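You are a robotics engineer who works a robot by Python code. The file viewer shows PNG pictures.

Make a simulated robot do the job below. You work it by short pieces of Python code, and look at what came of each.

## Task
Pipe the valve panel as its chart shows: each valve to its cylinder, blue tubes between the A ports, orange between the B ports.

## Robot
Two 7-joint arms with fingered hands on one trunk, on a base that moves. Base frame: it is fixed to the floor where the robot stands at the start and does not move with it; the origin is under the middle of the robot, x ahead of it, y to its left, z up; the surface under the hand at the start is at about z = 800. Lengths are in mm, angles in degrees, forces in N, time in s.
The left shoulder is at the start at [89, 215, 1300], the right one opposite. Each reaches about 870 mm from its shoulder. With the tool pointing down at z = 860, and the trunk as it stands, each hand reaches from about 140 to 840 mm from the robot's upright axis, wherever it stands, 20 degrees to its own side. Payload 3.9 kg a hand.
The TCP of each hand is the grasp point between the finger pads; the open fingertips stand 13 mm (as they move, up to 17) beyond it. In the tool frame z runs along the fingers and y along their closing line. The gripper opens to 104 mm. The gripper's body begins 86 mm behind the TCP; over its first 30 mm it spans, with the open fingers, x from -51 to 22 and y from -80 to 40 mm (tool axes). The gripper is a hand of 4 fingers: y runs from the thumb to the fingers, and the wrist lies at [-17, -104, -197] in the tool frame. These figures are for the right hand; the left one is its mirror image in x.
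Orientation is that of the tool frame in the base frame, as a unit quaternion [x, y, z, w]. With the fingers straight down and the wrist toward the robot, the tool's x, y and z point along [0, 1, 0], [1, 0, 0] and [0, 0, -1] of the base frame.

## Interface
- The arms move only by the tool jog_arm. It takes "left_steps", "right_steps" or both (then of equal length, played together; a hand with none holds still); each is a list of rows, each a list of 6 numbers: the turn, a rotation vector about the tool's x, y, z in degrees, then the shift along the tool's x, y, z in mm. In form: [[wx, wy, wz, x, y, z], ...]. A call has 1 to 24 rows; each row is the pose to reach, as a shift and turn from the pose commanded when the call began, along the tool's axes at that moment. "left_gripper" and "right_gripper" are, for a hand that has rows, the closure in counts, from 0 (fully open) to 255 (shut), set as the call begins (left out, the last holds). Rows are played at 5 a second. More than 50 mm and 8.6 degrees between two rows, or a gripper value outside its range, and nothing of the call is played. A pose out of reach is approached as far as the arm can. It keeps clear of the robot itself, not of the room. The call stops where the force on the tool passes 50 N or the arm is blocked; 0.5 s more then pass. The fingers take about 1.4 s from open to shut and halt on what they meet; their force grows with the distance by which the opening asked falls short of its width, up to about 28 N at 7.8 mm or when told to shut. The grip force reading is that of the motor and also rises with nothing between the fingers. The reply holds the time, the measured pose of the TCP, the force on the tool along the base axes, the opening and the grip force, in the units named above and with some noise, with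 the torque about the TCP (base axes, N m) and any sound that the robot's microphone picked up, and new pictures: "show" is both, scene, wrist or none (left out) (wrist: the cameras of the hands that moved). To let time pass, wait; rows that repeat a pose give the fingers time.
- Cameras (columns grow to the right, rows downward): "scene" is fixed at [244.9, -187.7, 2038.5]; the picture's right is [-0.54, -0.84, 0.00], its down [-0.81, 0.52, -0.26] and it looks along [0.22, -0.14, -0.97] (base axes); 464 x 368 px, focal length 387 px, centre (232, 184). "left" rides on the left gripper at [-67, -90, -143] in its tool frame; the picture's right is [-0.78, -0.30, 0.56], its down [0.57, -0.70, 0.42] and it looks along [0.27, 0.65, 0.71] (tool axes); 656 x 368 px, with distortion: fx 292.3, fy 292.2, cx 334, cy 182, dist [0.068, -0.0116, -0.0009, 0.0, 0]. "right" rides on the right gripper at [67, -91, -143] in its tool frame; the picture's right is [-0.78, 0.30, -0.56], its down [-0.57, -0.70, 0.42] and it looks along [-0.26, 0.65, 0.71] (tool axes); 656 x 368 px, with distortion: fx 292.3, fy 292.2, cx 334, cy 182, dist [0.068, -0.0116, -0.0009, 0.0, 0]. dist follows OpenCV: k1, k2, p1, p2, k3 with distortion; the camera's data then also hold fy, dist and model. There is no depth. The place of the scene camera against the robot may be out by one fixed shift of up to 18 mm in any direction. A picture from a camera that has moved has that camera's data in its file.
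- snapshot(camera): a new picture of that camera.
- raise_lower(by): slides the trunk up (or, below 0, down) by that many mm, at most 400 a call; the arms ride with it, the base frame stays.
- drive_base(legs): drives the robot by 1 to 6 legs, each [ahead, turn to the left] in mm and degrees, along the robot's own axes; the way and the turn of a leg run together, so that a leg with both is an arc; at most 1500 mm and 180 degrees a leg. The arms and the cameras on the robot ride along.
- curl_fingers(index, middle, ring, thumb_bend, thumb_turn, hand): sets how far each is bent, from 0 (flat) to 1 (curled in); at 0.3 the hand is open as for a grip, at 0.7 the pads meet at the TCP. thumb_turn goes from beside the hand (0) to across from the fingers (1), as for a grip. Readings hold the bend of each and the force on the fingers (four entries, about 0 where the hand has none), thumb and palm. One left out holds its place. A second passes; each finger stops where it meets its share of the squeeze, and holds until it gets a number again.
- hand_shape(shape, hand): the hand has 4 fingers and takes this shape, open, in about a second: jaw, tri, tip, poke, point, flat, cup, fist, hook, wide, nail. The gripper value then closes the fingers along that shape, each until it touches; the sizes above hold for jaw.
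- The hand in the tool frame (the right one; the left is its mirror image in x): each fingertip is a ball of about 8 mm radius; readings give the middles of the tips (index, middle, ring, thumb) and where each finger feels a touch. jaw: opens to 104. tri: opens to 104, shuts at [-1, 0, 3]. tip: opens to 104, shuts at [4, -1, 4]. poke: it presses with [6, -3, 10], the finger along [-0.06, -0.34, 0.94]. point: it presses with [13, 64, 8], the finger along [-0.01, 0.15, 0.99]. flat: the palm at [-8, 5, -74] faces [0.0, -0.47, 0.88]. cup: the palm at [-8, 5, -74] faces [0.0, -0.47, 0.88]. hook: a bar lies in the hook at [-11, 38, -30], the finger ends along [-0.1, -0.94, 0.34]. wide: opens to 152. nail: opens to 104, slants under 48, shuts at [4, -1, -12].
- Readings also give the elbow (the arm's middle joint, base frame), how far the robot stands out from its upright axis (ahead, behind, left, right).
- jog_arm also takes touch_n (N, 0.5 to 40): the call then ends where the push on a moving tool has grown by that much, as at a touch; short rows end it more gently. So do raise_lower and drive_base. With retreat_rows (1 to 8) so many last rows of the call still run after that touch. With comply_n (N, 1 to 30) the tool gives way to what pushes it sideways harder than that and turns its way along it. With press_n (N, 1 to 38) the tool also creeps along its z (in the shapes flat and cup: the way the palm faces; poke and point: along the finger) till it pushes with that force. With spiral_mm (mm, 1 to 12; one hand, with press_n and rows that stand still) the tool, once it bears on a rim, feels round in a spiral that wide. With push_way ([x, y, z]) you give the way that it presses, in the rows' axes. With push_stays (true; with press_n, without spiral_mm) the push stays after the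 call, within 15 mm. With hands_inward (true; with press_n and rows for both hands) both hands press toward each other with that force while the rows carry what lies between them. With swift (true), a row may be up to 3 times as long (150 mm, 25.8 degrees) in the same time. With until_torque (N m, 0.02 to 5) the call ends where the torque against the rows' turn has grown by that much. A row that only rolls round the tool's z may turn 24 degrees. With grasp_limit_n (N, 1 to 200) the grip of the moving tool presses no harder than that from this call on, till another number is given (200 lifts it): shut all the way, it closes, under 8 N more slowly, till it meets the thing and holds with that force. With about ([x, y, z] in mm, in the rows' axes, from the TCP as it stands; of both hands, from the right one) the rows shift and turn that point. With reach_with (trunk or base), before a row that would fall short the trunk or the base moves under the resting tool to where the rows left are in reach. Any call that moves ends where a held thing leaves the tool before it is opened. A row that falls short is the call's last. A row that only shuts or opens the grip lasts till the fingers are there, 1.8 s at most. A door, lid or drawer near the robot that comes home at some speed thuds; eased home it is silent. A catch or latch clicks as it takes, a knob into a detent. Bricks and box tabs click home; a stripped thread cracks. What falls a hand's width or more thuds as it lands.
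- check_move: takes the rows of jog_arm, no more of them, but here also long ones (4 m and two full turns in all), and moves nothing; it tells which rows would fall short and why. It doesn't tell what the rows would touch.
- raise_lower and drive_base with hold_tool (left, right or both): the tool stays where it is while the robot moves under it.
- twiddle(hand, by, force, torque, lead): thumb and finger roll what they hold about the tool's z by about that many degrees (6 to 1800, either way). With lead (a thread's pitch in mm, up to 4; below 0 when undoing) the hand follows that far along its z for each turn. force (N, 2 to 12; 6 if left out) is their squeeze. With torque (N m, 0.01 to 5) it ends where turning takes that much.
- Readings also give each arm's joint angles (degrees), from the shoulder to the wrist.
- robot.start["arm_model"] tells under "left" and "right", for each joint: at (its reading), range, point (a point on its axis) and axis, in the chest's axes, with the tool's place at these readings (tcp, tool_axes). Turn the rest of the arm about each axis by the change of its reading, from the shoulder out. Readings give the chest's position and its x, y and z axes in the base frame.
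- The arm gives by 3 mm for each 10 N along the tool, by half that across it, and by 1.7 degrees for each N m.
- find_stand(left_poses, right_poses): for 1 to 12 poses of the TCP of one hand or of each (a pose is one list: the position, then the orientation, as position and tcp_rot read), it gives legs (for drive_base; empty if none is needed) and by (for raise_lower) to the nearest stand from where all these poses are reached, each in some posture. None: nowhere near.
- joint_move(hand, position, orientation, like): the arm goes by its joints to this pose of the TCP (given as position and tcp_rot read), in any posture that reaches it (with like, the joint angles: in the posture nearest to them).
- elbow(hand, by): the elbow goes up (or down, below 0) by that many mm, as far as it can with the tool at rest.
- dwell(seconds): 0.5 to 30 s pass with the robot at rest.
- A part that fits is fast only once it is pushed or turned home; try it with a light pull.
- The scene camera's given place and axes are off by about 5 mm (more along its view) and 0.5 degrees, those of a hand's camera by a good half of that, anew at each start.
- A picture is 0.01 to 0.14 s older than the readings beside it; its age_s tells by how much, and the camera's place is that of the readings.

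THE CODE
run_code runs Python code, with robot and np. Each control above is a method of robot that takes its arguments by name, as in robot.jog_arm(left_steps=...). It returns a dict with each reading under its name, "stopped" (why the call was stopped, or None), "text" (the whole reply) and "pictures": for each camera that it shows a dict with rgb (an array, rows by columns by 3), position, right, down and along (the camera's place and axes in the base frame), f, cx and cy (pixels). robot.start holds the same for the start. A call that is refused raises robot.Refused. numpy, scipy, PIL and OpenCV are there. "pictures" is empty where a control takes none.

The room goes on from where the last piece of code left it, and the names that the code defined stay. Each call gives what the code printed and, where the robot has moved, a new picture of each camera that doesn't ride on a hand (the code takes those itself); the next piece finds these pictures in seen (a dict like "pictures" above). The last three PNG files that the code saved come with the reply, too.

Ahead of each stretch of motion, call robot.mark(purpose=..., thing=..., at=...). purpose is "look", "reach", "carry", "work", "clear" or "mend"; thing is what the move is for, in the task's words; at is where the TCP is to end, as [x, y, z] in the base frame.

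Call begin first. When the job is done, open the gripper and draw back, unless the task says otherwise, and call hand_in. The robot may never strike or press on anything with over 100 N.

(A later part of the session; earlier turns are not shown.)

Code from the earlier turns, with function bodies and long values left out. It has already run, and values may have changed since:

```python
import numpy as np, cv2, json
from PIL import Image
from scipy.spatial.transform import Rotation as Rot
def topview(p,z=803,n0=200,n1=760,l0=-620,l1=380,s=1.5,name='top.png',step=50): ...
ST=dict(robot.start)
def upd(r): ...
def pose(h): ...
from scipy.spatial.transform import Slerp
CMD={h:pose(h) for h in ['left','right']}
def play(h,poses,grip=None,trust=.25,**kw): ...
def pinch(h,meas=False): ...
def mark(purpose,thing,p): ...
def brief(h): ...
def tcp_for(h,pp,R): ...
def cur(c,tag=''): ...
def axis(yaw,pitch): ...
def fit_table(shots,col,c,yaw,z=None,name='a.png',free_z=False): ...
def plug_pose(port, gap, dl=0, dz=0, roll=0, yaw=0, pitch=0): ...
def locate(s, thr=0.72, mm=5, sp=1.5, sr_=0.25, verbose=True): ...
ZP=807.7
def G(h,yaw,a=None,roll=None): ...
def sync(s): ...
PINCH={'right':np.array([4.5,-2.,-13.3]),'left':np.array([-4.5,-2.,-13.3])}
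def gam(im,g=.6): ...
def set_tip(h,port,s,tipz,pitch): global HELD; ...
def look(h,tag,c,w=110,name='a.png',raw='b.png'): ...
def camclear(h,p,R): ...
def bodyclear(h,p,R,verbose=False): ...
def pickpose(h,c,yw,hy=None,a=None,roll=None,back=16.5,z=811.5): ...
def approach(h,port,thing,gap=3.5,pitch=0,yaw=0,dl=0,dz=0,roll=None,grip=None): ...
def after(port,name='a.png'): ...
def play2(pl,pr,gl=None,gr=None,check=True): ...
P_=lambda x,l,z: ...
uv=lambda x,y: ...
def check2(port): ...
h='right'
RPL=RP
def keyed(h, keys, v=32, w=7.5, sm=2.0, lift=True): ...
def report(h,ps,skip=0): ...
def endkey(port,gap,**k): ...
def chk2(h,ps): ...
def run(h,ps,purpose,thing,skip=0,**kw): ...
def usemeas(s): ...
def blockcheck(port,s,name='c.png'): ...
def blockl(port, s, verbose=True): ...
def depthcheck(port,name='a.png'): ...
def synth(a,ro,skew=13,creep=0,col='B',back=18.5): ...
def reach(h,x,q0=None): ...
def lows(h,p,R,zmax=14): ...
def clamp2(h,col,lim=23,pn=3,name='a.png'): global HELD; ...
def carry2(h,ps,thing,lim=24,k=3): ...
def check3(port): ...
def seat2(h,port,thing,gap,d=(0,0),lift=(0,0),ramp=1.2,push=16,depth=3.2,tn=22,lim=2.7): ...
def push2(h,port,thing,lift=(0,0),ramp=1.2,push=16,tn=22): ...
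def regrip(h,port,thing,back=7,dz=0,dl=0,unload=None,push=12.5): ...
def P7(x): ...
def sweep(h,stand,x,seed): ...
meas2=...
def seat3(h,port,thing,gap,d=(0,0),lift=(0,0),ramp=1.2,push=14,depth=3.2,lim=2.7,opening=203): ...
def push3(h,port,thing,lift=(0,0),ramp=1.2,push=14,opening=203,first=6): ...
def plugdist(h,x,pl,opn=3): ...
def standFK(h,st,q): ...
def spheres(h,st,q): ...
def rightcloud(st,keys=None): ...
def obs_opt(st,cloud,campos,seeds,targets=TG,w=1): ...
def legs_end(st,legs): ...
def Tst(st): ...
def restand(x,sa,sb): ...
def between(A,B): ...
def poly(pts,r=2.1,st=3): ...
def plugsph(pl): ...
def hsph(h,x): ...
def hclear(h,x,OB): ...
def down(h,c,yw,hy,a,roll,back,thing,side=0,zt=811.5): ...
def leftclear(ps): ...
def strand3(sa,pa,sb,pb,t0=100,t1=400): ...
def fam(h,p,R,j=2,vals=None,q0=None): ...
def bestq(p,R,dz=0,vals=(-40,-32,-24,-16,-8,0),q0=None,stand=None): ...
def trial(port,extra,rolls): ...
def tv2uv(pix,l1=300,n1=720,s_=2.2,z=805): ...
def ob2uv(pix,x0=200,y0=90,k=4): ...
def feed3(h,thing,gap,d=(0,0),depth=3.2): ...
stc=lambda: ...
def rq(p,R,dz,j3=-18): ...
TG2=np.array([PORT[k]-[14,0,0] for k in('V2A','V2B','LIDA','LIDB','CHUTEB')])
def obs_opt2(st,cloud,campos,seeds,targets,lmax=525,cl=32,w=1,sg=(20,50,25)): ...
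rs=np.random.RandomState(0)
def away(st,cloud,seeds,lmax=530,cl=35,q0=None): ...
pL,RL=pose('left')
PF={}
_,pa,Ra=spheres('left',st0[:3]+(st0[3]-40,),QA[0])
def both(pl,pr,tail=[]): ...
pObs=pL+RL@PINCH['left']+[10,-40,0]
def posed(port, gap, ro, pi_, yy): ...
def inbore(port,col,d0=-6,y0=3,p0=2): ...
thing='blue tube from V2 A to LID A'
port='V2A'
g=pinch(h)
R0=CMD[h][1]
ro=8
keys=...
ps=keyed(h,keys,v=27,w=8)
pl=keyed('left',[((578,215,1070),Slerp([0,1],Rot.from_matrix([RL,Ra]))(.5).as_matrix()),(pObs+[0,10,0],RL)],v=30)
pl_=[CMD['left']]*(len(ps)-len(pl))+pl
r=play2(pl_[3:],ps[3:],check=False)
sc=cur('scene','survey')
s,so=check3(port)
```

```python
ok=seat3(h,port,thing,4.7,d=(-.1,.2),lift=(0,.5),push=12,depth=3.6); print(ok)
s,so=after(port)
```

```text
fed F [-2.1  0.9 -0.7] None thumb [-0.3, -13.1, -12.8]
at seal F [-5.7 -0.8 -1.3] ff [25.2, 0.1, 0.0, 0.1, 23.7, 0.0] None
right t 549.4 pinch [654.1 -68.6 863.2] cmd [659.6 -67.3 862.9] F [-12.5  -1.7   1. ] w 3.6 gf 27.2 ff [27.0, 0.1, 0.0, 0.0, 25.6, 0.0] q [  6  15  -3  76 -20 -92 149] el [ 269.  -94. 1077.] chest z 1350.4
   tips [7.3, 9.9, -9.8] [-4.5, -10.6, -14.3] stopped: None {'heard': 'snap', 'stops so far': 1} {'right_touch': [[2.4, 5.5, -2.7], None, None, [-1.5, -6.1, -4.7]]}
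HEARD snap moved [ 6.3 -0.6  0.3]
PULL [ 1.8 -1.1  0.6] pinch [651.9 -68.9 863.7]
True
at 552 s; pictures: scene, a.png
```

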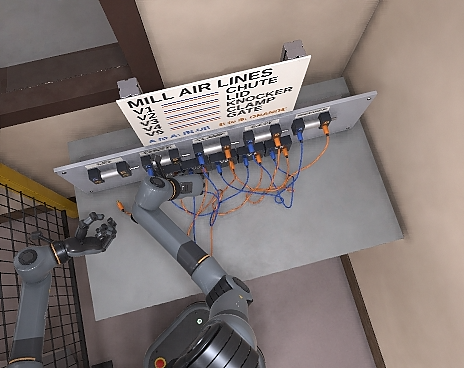

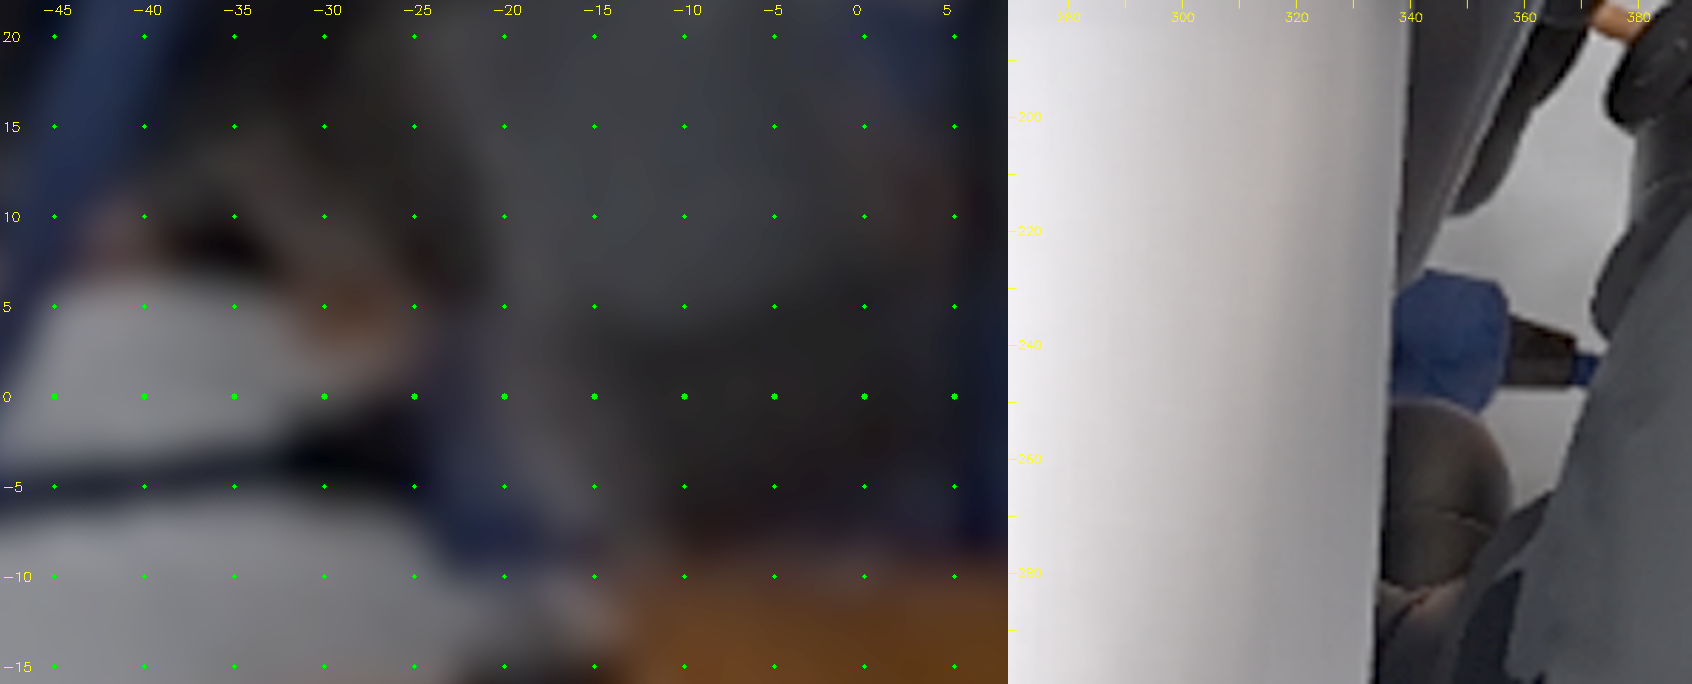

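```python
brief(h); so=cur('left','o'); locate(so,thr=.75); so['pc']=so['pk']
Image.fromarray(cv2.resize(gam(so['p']['rgb'])[::-1,::-1],None,fx=2,fy=2,interpolation=cv2.INTER_CUBIC)).save('b.png')
Image.fromarray(gam(topview(so['pk'],z=807,l0=-60,l1=240,n0=330,n1=690,s=3,name=None,step=20),.7)).save('a.png')
sc=cur('scene','survey'); Image.fromarray(gam(topview(sc['p'],z=805,l0=-300,l1=300,n0=280,n1=720,s=2.2,name=None,step=50),.8)).save('c.png')
for k,c_,y_ in(('O1b',(641,185),20),('B1b',(617,121),10)):
    try: PF[k]=fit_table([so],k[0],np.array(c_),y_,name=None); print(k,PF[k])
    except Exception as e: print(k,e)
```

```text
right t 551.2 pinch [651.9 -68.3 863.5] cmd [651.8 -68.5 862.9] F [-0.9 -0.4  0.5] w 5.6 gf 0.0 ff [0.1, 0.0, 0.0, 0.0, 0.0, 0.0] q [  5  15  -3  77 -20 -92 149] el [ 268.  -94. 1076.] chest z 1350.0
   tips [8.1, 12.5, -10.5] [-1.9, -12.8, -13.1] stopped: None {'stops so far': 1} {}
locate [ 0.36  0.07  3.26 -0.02 -0.17  0.01] {'LIDA': (0.97, [0.0, -0.1]), 'LIDB': (0.93, [0.0, -0.0])}
O1b (array([638.76, 183.98, 807.7 ]), np.float64(18.017746236768676))
B1b (array([618.87, 115.04, 807.7 ]), np.float64(19.972277029066426))
at 552 s; pictures: b.png, a.png, c.png
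```

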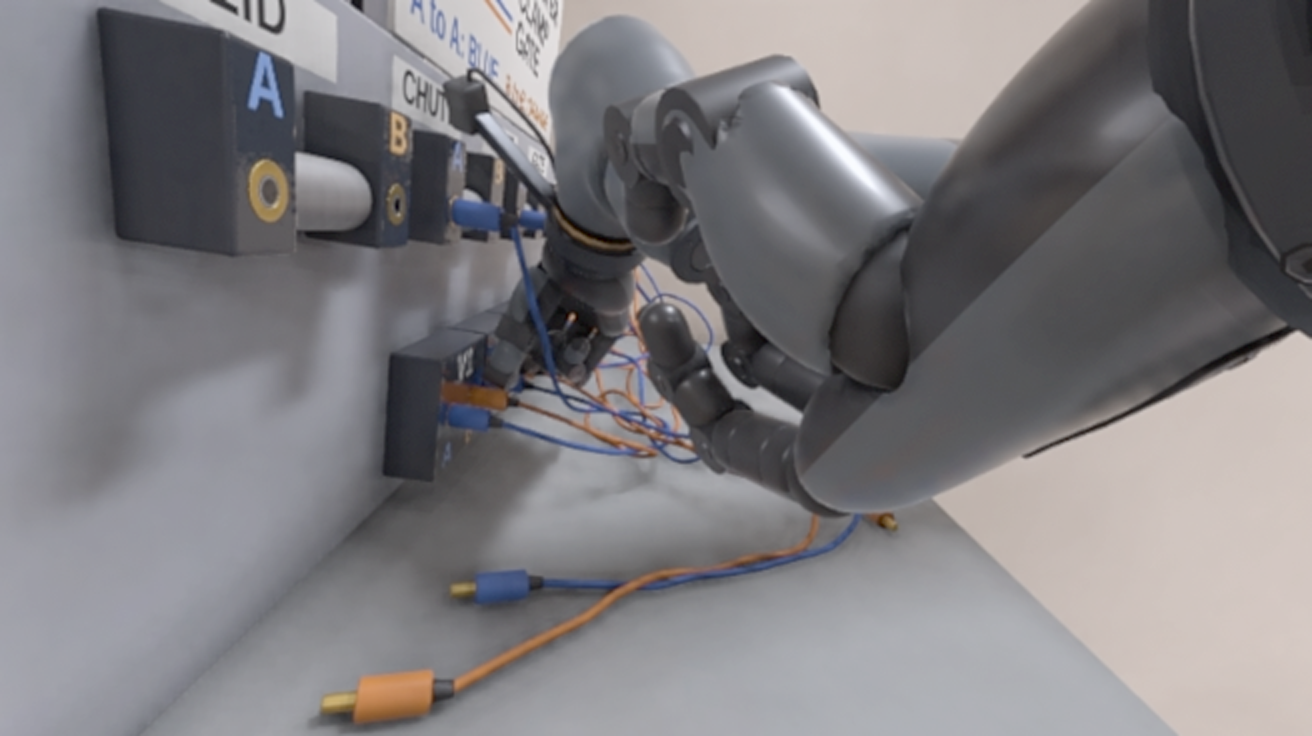

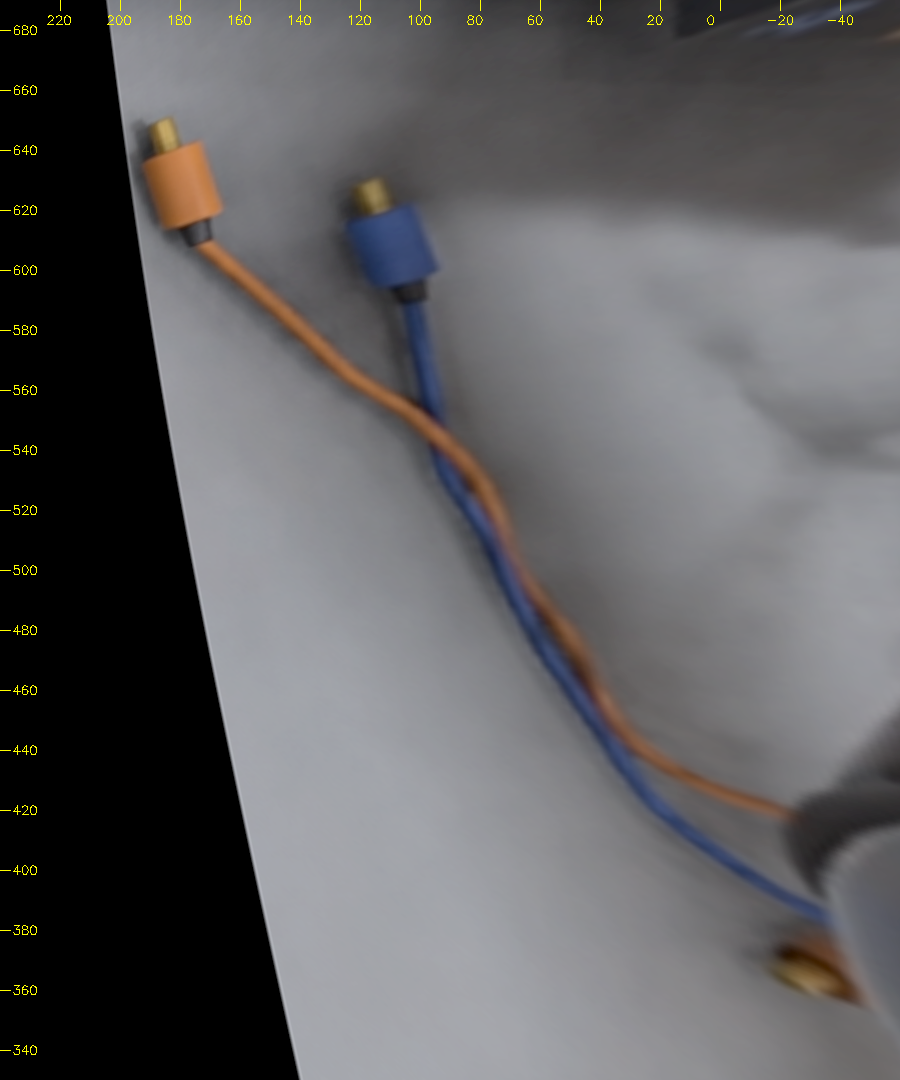

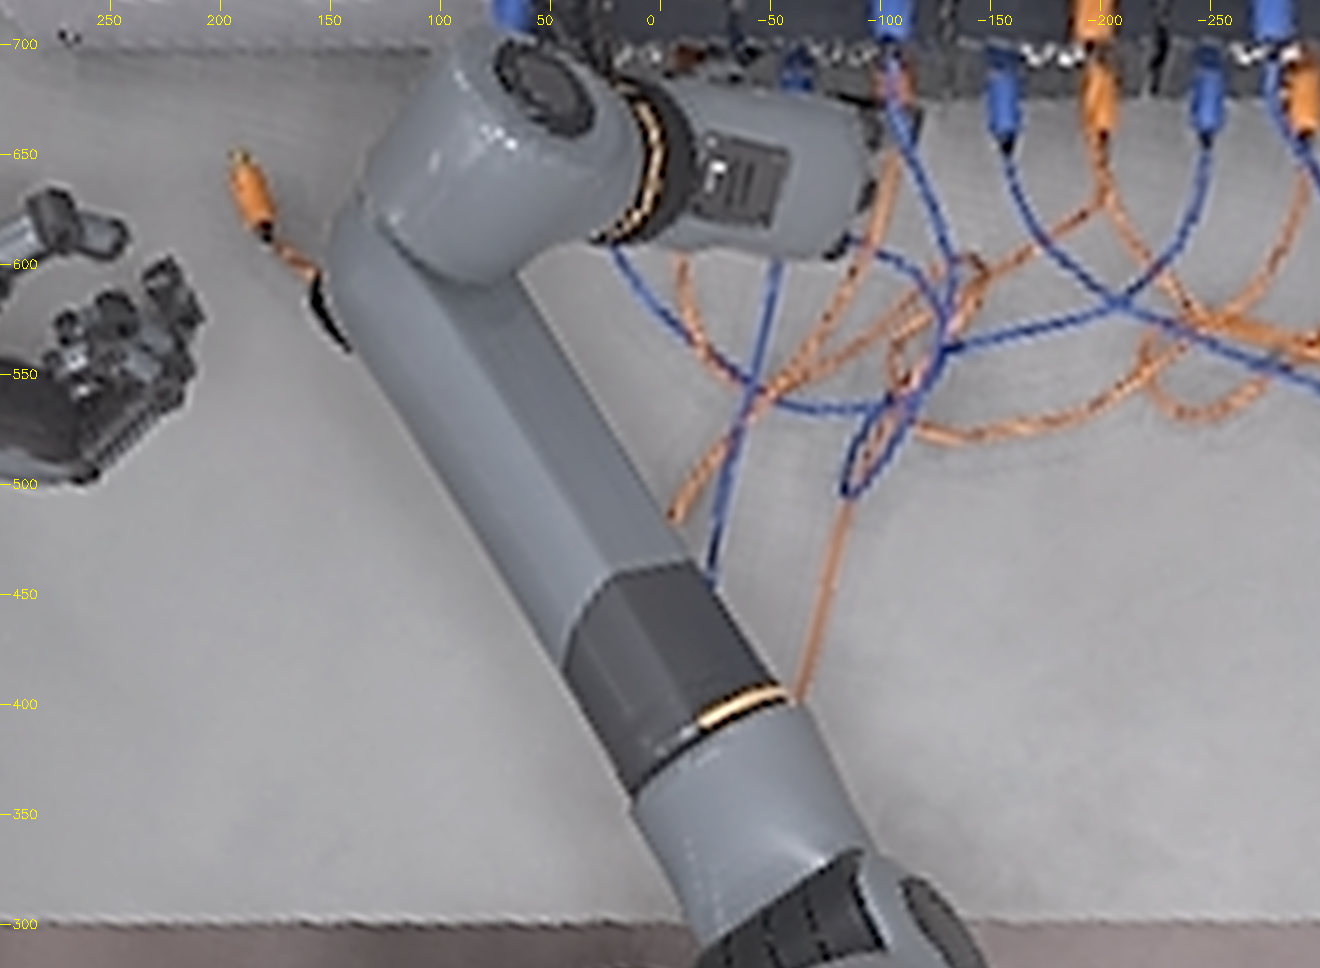

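```python
st0=stc(); cl_a=[]; cl_b=[]
for up in(0,35,70):
    c_,y_=PF['O1b']; p,R=pickpose(h,c_,y_,17,26,3,17.5); p=p+[-up/3,-up/4,up]
    for q in rq(p,R,0)[::2]: cl_a.append(spheres('right',st0,q)[0])
    c_,y_=PF['B1b']; p,R=pickpose(h,c_,y_,15,26,3,17.5); p=p+[-up/3,0,up]
    for q in rq(p,R,40)[::2]: cl_b.append(spheres('right',st0[:3]+(st0[3]+40,),q)[0])
for k in('LIDA','LIDB'):
    for gap in(-11,40):
        for ro_ in(3,12):
            p,R=plug_pose(k,gap,roll=ro_,pitch=2,yaw=-2)
            for q in rq(p,R,40)[::2]: cl_b.append(spheres('right',st0[:3]+(st0[3]+40,),q)[0])
cl_all=np.vstack(cl_a+cl_b); print(len(cl_a),len(cl_b))
ql=np.array(ST['left_joint angles'])
QL=obs_opt2(st0[:3]+(st0[3]+40,),cl_all,np.array([600,480,960]),[ql]+[ql+rs.randn(7)*15 for i in range(3)],TG2[2:],lmax=535,cl=28)
```

```text
9 30
cost 5.0 cam [ 553.  470. 1010.] pinch [562. 314. 941.] q [  48.    1.  -36.   12.  -77.   63. -102.] clear 28 lmax 516 nmax 574 zmin 884 
 [[439, 316], [417, 330], [393, 344]]
cost 6.1 cam [ 559.  467. 1004.] pinch [566. 310. 937.] q [  58.    3. -126.   15.   21.   58. -112.] clear 28 lmax 513 nmax 580 zmin 879 
 [[439, 320], [417, 332], [394, 344]]
cost 7.7 cam [552. 462. 998.] pinch [571. 306. 930.] q [  58.    2. -137.   20.   42.   54. -128.] clear 28 lmax 506 nmax 579 zmin 870 
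 [[438, 312], [416, 327], [393, 344]]
at 552 s; pictures: none, as the robot has not moved
```

```python
CA=np.vstack(cl_a); CB=np.vstack(cl_b)
for dz in(-40,-25,-10):
    S=spheres('left',st0[:3]+(st0[3]+40+dz,),QL[0])[0]; print(dz,round(between(S,CA)),round(between(S+[0,0,40,0],CB)),(S[:,2]-S[:,3]).min().round())
_,pq,Rq=spheres('left',st0[:3]+(st0[3],),QL[0]); pq=pq+Rq@PINCH['left']; print(pq)
thing='orange tube from V2 B to LID B'
c,yw=PF['O1b']; g=pinch(h); R0=CMD[h][1]; hy=17; Rg=G(h,hy,26,3); gp=np.r_[c[:2],ZP]-17.5*axis(yw,0)[:,0]
keys=[(g+[-16,0,15],R0),((608,-66,912),G(h,-14,27,9)),((560,-35,930),G(h,-8,27,7)),((550,40,920),G(h,2,26,5)),((585,135,878),G(h,13,26,3)),((gp[0],gp[1],840),Rg)]
pr=keyed(h,keys,v=28)
pl=keyed('left',[(pq+[0,3,0],Rq)],v=22)
print(len(pr),len(pl)); print([round(camclear(h,*x)) for x in pr[:6]])
both(pl,pr,[(tcp_for(h,(gp[0],gp[1],z),Rg),Rg) for z in(825,808)])
```

```text
-40 42 54 844.0
-25 36 44 859.0
-10 32 34 874.0
[561.69 313.65 900.98]
16 9
[13, 23, 48, 83, 106, 123]
between [72, 89, 119, 146, 169, 185, 195, 197, 187, 170, 150, 129, 106, 86, 69, 64, 56, 49] lmax 518 nmax 581
body [7, 21, 42, 53, 53, 53, 53, 53, 53, 53, 53, 53, 53, 53, 53, 53, 53, 53] cam 13.0 q [ 19.   5. -28.  54. -28. -79. 152.   0.] [  49.    1.  -42.   11.  -70.   63. -103.    0.]
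every row is in reach
left fingertips at the last pose, as now bent (base frame): [[633.0, 125.0, 881.0], [609.0, 153.0, 904.0], [589.0, 157.0, 911.0], [631.0, 127.0, 918.0]]
right fingertips at the last pose, as now bent (base frame): [[652.0, -41.0, 809.0], [617.0, -23.0, 837.0], [596.0, -18.0, 836.0], [643.0, -5.0, 808.0]]
at 552 s; pictures: scene
```

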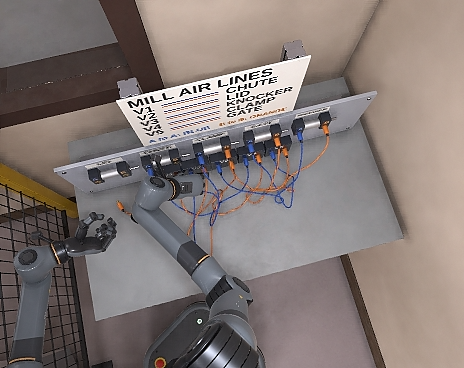

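```python
mark('reach',thing,pr[-1][0]); r=play2(pl,pr,gr=197,check=False); brief(h); brief('left')
s=look(h,'hov',c,w=90,name='c.png'); sync(s); c,yw=fit_table([s],'O',c,yw); print(c,yw)
```

```text
left off 0.6 right off 2.5 None
right t 555.3 pinch [620.8 179.2 842. ] cmd [621.8 178.7 840.5] F [ 0.3  0.1 -0.1] w 24.1 gf 0.0 ff [0.1, 0.0, 0.0, 0.1, 0.0, 0.0] q [ 17   6 -27  63 -28 -85 148] el [ 276.   -9. 1081.] chest z 1350.4
   tips [9.1, 19.7, -12.1] [-0.1, -19.9, -13.2] stopped: None {'stops so far': 1} {}
left t 555.3 pinch [562.1 316.9 900.6] cmd [561.8 316.7 900.9] F [-0.   0.1  0.7] w 19.4 gf 0.1 ff [0.0, 0.1, 0.1, 0.1, 0.0, 0.1] q [  48    2  -42   12  -70   63 -103] el [ 168.  398. 1170.] chest z 1350.4
   tips [-10.0, 17.3, -12.4] [1.2, -19.2, -13.3] stopped: None {'stops so far': 1} {}
locate [0. 0. 0. 0. 0. 0.] {}
[639.37 183.06 807.7 ] 20.328777479903145
at 555 s; pictures: scene, b.png, c.png, a.png
```

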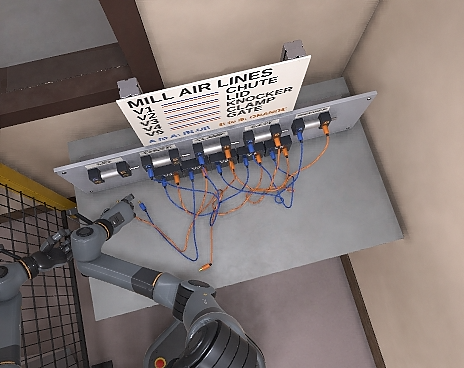

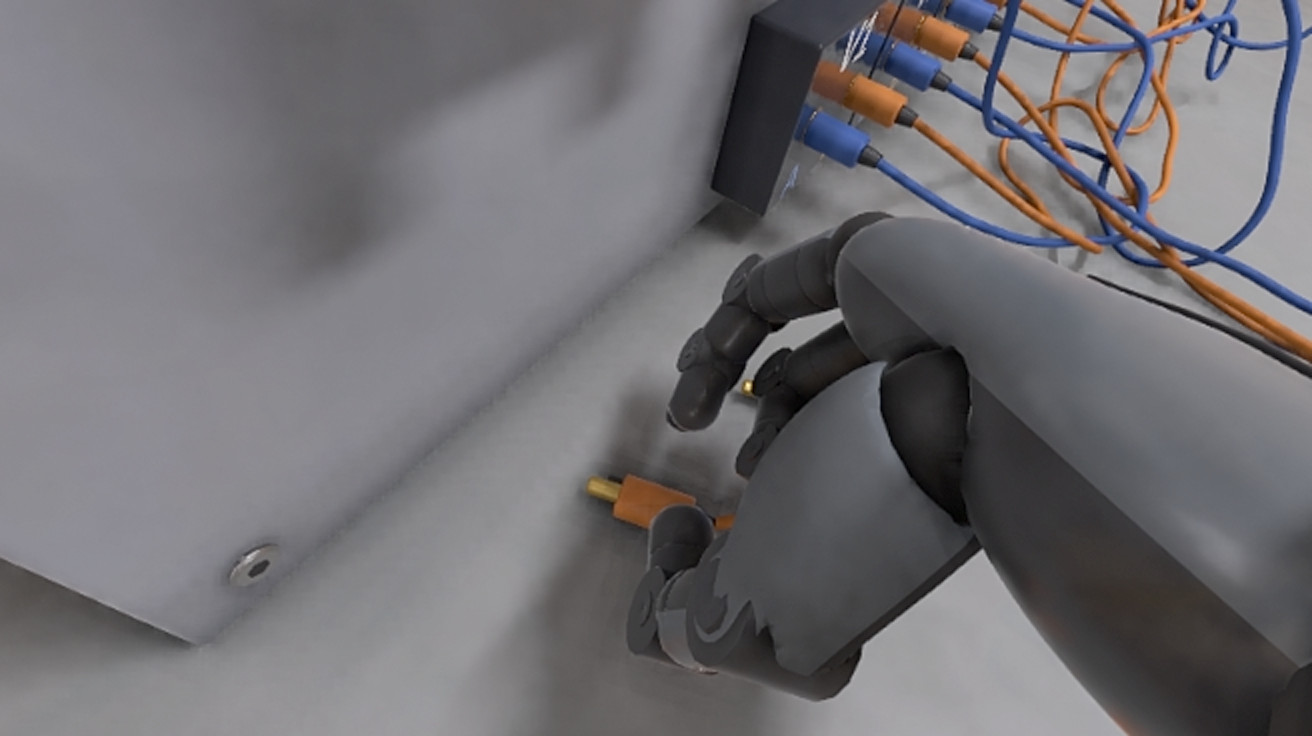

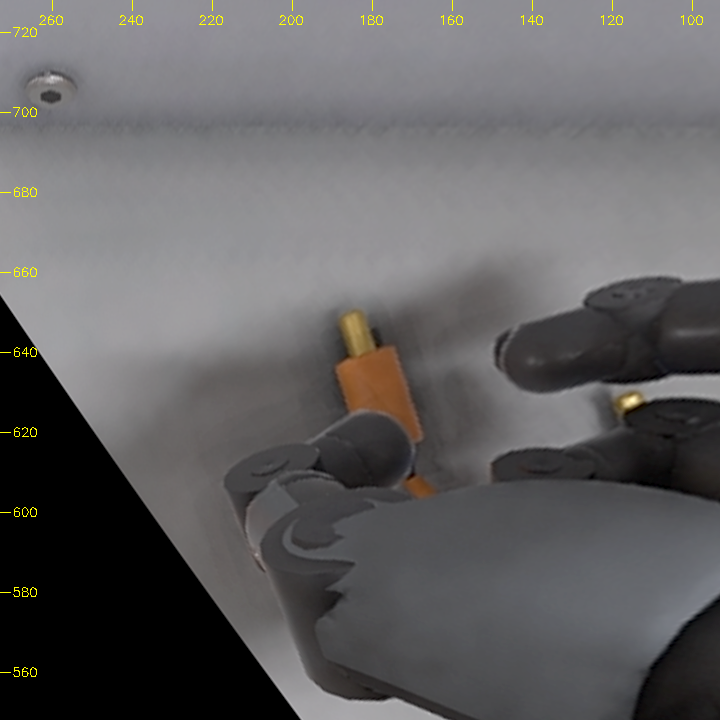

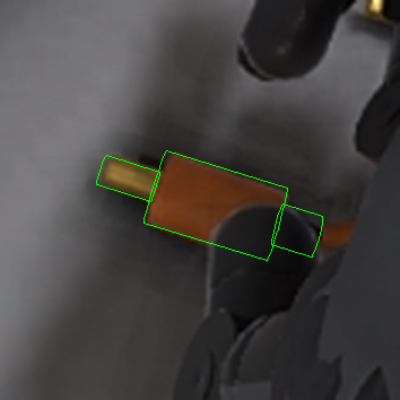

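```python
yw=18.5
if down(h,c,yw,18,26,2,18,thing):
    s=cur(h,'dn'); locate(s); s['pc']=s['pk']; c1,y1=fit_table([s],'O',c,yw,name='b.png'); pt,Rt=s['true']; e=axis(y1,0).T@(pt+Rt@PINCH[h]-c1); print(c1,y1,'pinch in plug axes',e)
    if -20<e[0]<-15.5 and abs(e[1])<3 and pinch(h,True)[2]<812.3:
        s=clamp2(h,'O',pn=3.5,lim=24)
    Image.fromarray(cv2.resize(gam(s['p']['rgb'][130:330,220:440],.6),None,fx=5,fy=5,interpolation=cv2.INTER_CUBIC)).save('c.png')
```

```text
right t 557.7 pinch [623.2 177.1 811.1] cmd [622.3 177.4 809. ] F [0.3 1.1 1.7] w 24.4 gf 0.0 ff [0.0, 0.0, 0.0, 0.1, 1.5, 0.0] q [ 18   5 -29  55 -28 -80 151] el [ 283.   -5. 1083.] chest z 1351.3
   tips [9.1, 19.7, -12.1] [-0.1, -19.9, -13.2] stopped: None {'stops so far': 1} {'right_touch': [None, None, None, [-4.5, -14.0, -5.4]]}
locate [0. 0. 0. 0. 0. 0.] {}
[638.24 182.76 807.7 ] 18.232304896730195 pinch in plug axes [-16.83  -0.15   1.3 ]
right t 559.6 pinch [623.3 179.  810. ] cmd [623.3 179.  810. ] F [0.8 0.7 6. ] w 5.9 gf 24.3 ff [22.0, 0.0, 0.0, 0.0, 26.9, 0.1] q [ 18   5 -29  55 -28 -80 151] el [ 282.   -4. 1082.] chest z 1351.3
   tips [7.2, 6.7, -11.6] [-0.7, -13.0, -14.0] stopped: None {'stops so far': 1} {'right_touch': [[6.8, 3.5, -8.9], None, None, [0.0, -8.9, -7.6]]}
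locate [0. 0. 0. 0. 0. 0.] {}
held: pinch z 810.0 d [ 0.85 -0.3   0.43] pinch in plug axes [-16.16  -1.34   2.29] touch [[-14.0, -7.7, -0.9], [-15.4, 6.0, -4.5]]
at 560 s; pictures: scene, b.png, a.png, c.png
```

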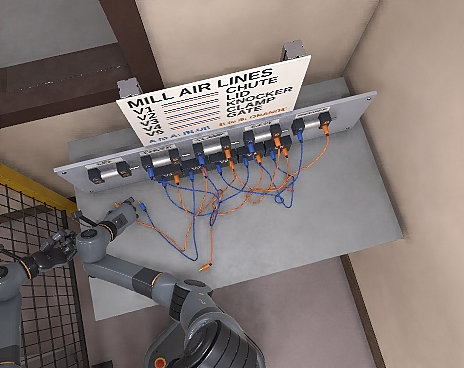

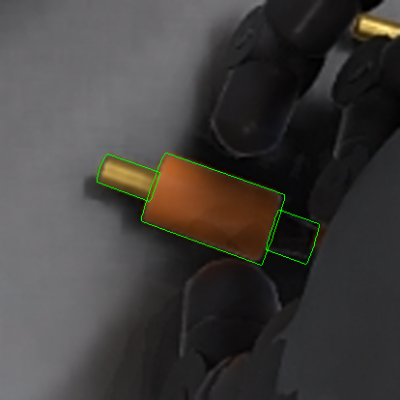

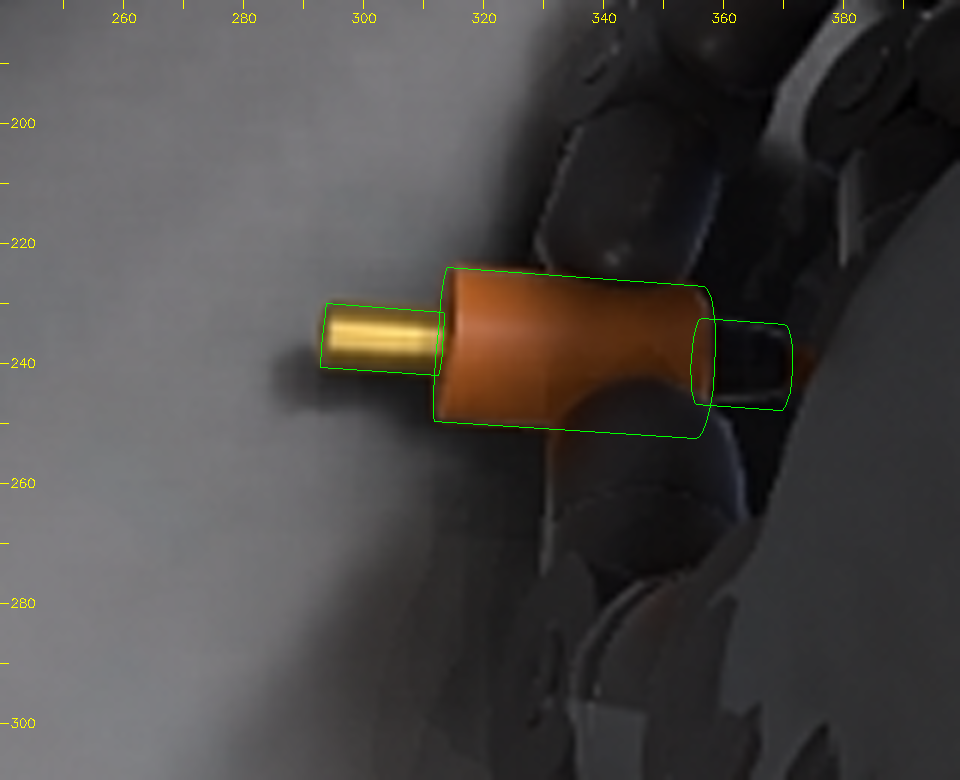

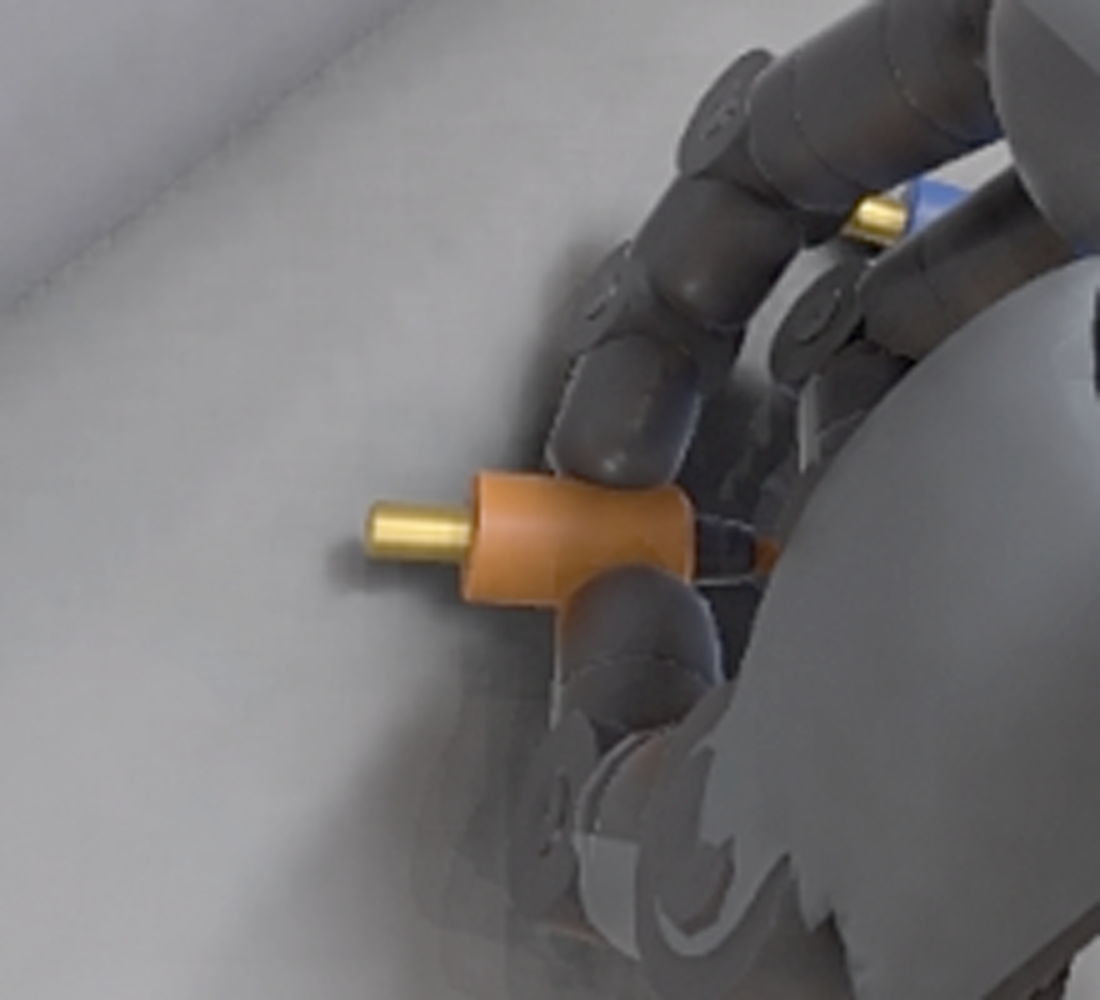

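```python
port='LIDB'; p,R=CMD[h]; print([round(camclear(h,p+[0,0,z],R)) for z in(0,20,40)])
mark('carry',thing,plug_pose(port,13,roll=8)[0])
r=upd(robot.raise_lower(by=40)); print(r['stopped'])
for hh in('left','right'): CMD[hh]=pose(hh)
brief(h)
if not r['stopped'] and sum(t is not None for t in ST.get(h+'_touch',[]))>=2:
    g=pinch(h); R0=CMD[h][1]; ro=8
    keys=[((600,150,905),RPL(24,0,3)),((592,118,960),RPL(7,-1,7)),((605,110,977),RPL(1,-2,ro)),endkey(port,13,dz=0,roll=ro,yaw=-1,pitch=-2)]
    ps=keyed(h,keys,v=27,w=7); ok=report(h,ps); lc=leftclear(ps); print('left',lc)
    if ok and lc>15:
        r=play(h,ps,grip=255,grasp_limit_n=24,trust=0); brief(h)
        if not r['stopped']: s,so=meas2(port); Image.fromarray(blockl(port,s)).save('c.png')
```

```text
[79, 79, 79]
None
right t 560.8 pinch [623.2 179.  847.8] cmd [623.2 179.  847.8] F [0.7 0.  0.1] w 3.1 gf 11.2 ff [11.8, 0.1, 0.1, 0.0, 12.1, 0.1] q [ 18   5 -29  55 -28 -80 152] el [ 283.   -3. 1124.] chest z 1390.8
   tips [8.2, 7.7, -10.8] [-2.9, -14.3, -12.3] stopped: None {'stops so far': 1} {'right_touch': [[5.3, 2.1, -11.9], None, None, [-0.5, -8.9, -10.3]]}
9 rows every row is in reach | cam 73 arm 61 body 28 j6 -111 j2 1
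left 50
right t 562.8 pinch [628.  108.2 981.9] cmd [627.5 108.9 980.7] F [-0.2 -0.7 -1.2] w 1.9 gf 11.1 ff [12.3, 0.0, 0.0, 0.1, 11.0, 0.0] q [  20    2   -8   76  -25 -111  155] el [ 289.    7. 1129.] chest z 1390.6
   tips [8.2, 7.7, -10.8] [-2.9, -14.3, -12.3] stopped: None {'stops so far': 1} {'right_touch': [[5.1, 2.2, -9.4], None, None, [-0.7, -9.1, -9.1]]}
locate [0. 0. 0. 0. 0. 0.] {}
obs [ 0.17 -0.04  1.94 -0.26 -0.09  0.  ] 2
slip [-0.05  2.78  0.22] 8.4 2.3 | yaw 7.4 pitch 0.3 tip-port [-12.84   4.15   1.82]
at 563 s; pictures: scene, a.png, b.png, c.png
```

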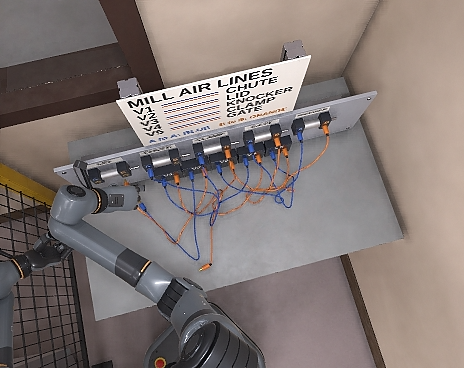

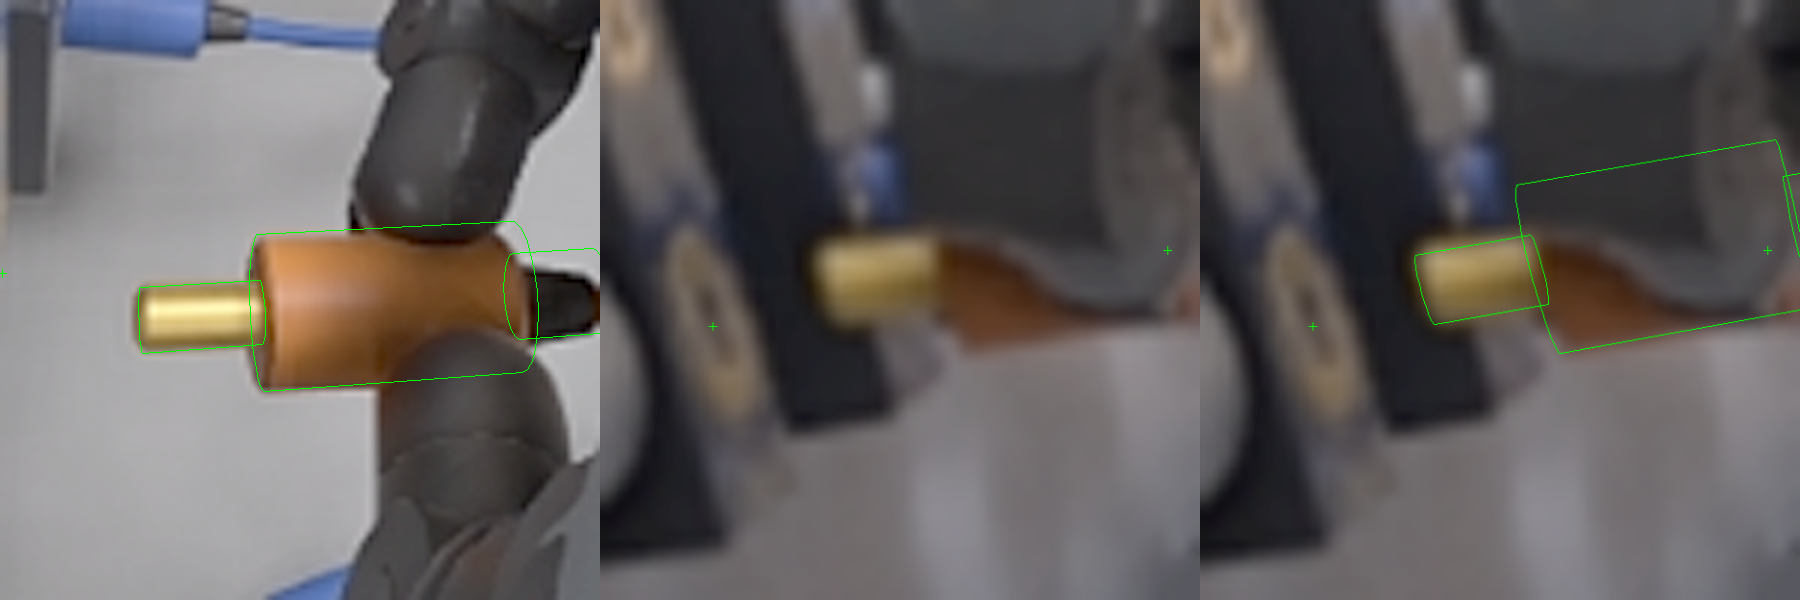

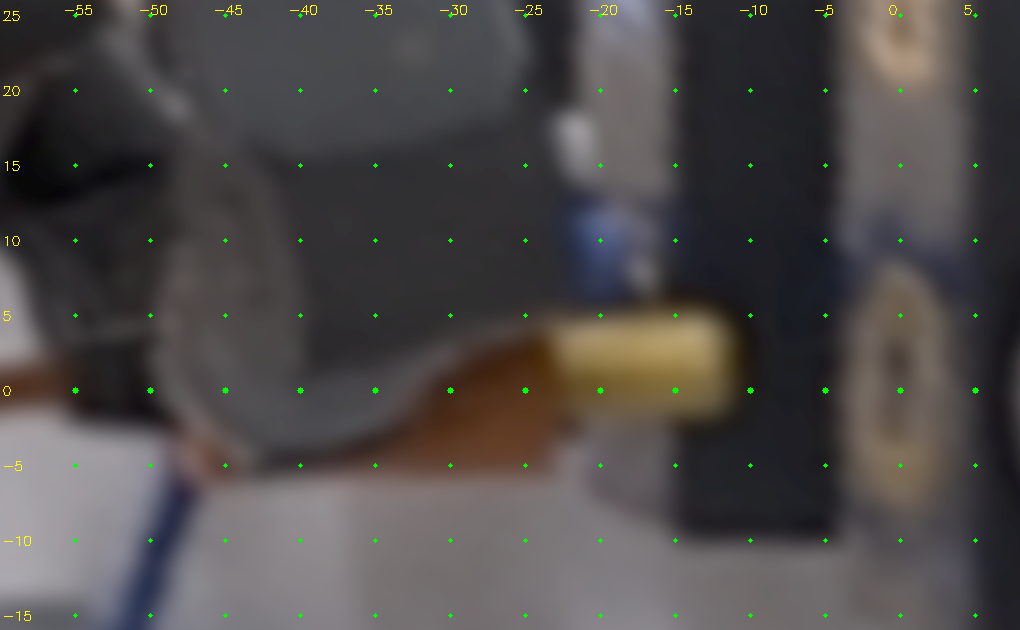

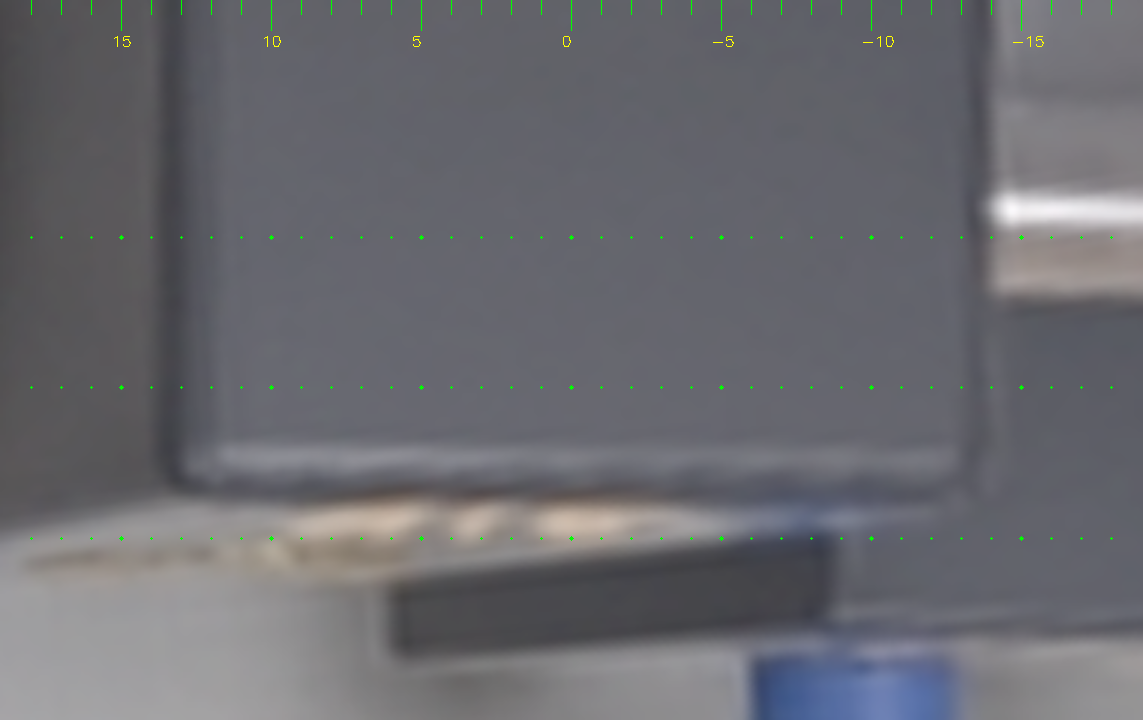

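```python
set_tip(h,port,s,1.8,2.7)
for ro_ in(8,14,20):
  for gp_ in(4.5,-11):
    x=plug_pose(port,gp_,roll=ro_,pitch=2,yaw=-1.5); print(ro_,gp_,end=' '); bodyclear(h,*x,True); print('     ',reach(h,x),leftclear([x]))
```

```text
tip-port [-12.76   4.     1.8 ] yaw 6.7 pitch 2.7 pinch in plug axes [-16.4  -1.7   3.9] d [ 0.82 -0.44  0.36]
8 4.5 plugs iPIP 28 | panel thIP 15 | bench rPIP 172 | cam-plugs 189 cam-panel 79 wrist [ 594.  215. 1157.]
      ('every row is in reach', array([  25,    1,   -4,   69,  -24, -113,  162,    0]), 61) 124
8 -11 plugs iPIP 21 | panel thIP -0 | bench rPIP 173 | cam-plugs 191 cam-panel 79 wrist [ 609.  214. 1158.]
      ('every row is in reach', array([  28,    2,   -3,   65,  -23, -112,  162,    0]), 47) 126
14 4.5 plugs iPIP 25 | panel thIP 16 | bench rPIP 171 | cam-plugs 183 cam-panel 85 wrist [ 593.  195. 1167.]
      ('every row is in reach', array([  23,    0,   -2,   74,  -22, -111,  160,    0]), 61) 145
14 -11 plugs iPIP 17 | panel thIP 0 | bench rPIP 171 | cam-plugs 185 cam-panel 85 wrist [ 608.  195. 1168.]
      ('every row is in reach', array([  26,    1,   -1,   71,  -21, -110,  160,    0]), 48) 146
20 4.5 plugs iPIP 22 | panel thIP 16 | bench rPIP 170 | cam-plugs 177 cam-panel 82 wrist [ 592.  175. 1175.]
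      ('every row is in reach', array([  21,    0,    1,   79,  -19, -109,  158,    0]), 61) 165
20 -11 plugs iPIP 14 | panel thIP 1 | bench rPIP 170 | cam-plugs 178 cam-panel 80 wrist [ 608.  174. 1175.]
      ('every row is in reach', array([  24,    1,    2,   75,  -18, -108,  158,    0]), 49) 166
at 563 s; pictures: scene
```

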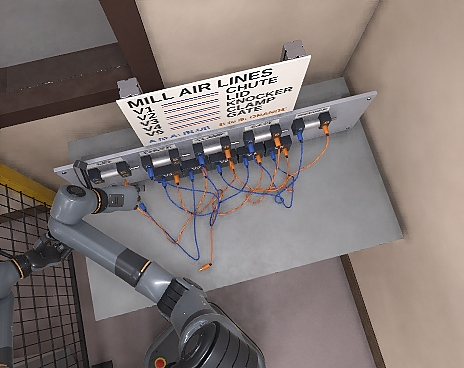

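```python
approach(h,port,thing,gap=4.5,pitch=2,yaw=-1,dl=-.2,dz=-.1,roll=16)
s,so=check3(port)
```

```text
right t 564.4 pinch [635.5 106.8 979.2] cmd [635.6 107.5 979.3] F [ 0.4  0.4 -0.2] w 1.9 gf 11.0 ff [12.3, 0.1, 0.1, 0.0, 10.9, 0.1] q [  22    0   -1   76  -21 -111  159] el [ 293.   20. 1136.] chest z 1388.2
   tips [8.2, 7.7, -10.8] [-2.9, -14.3, -12.3] stopped: None {'stops so far': 1} {'right_touch': [[5.3, 2.1, -9.4], None, None, [-0.4, -8.5, -10.4]]}
locate [0. 0. 0. 0. 0. 0.] {}
hand cam: tip-port [-4.44 -0.6  -0.31] yaw -1.3 cam-port [  9.  25. 162.]
free pitch -5.2 yaw -2.3 tip [-4.41 -0.53 -0.03]
at 564 s; pictures: scene, a.png, b.png, c.png
```

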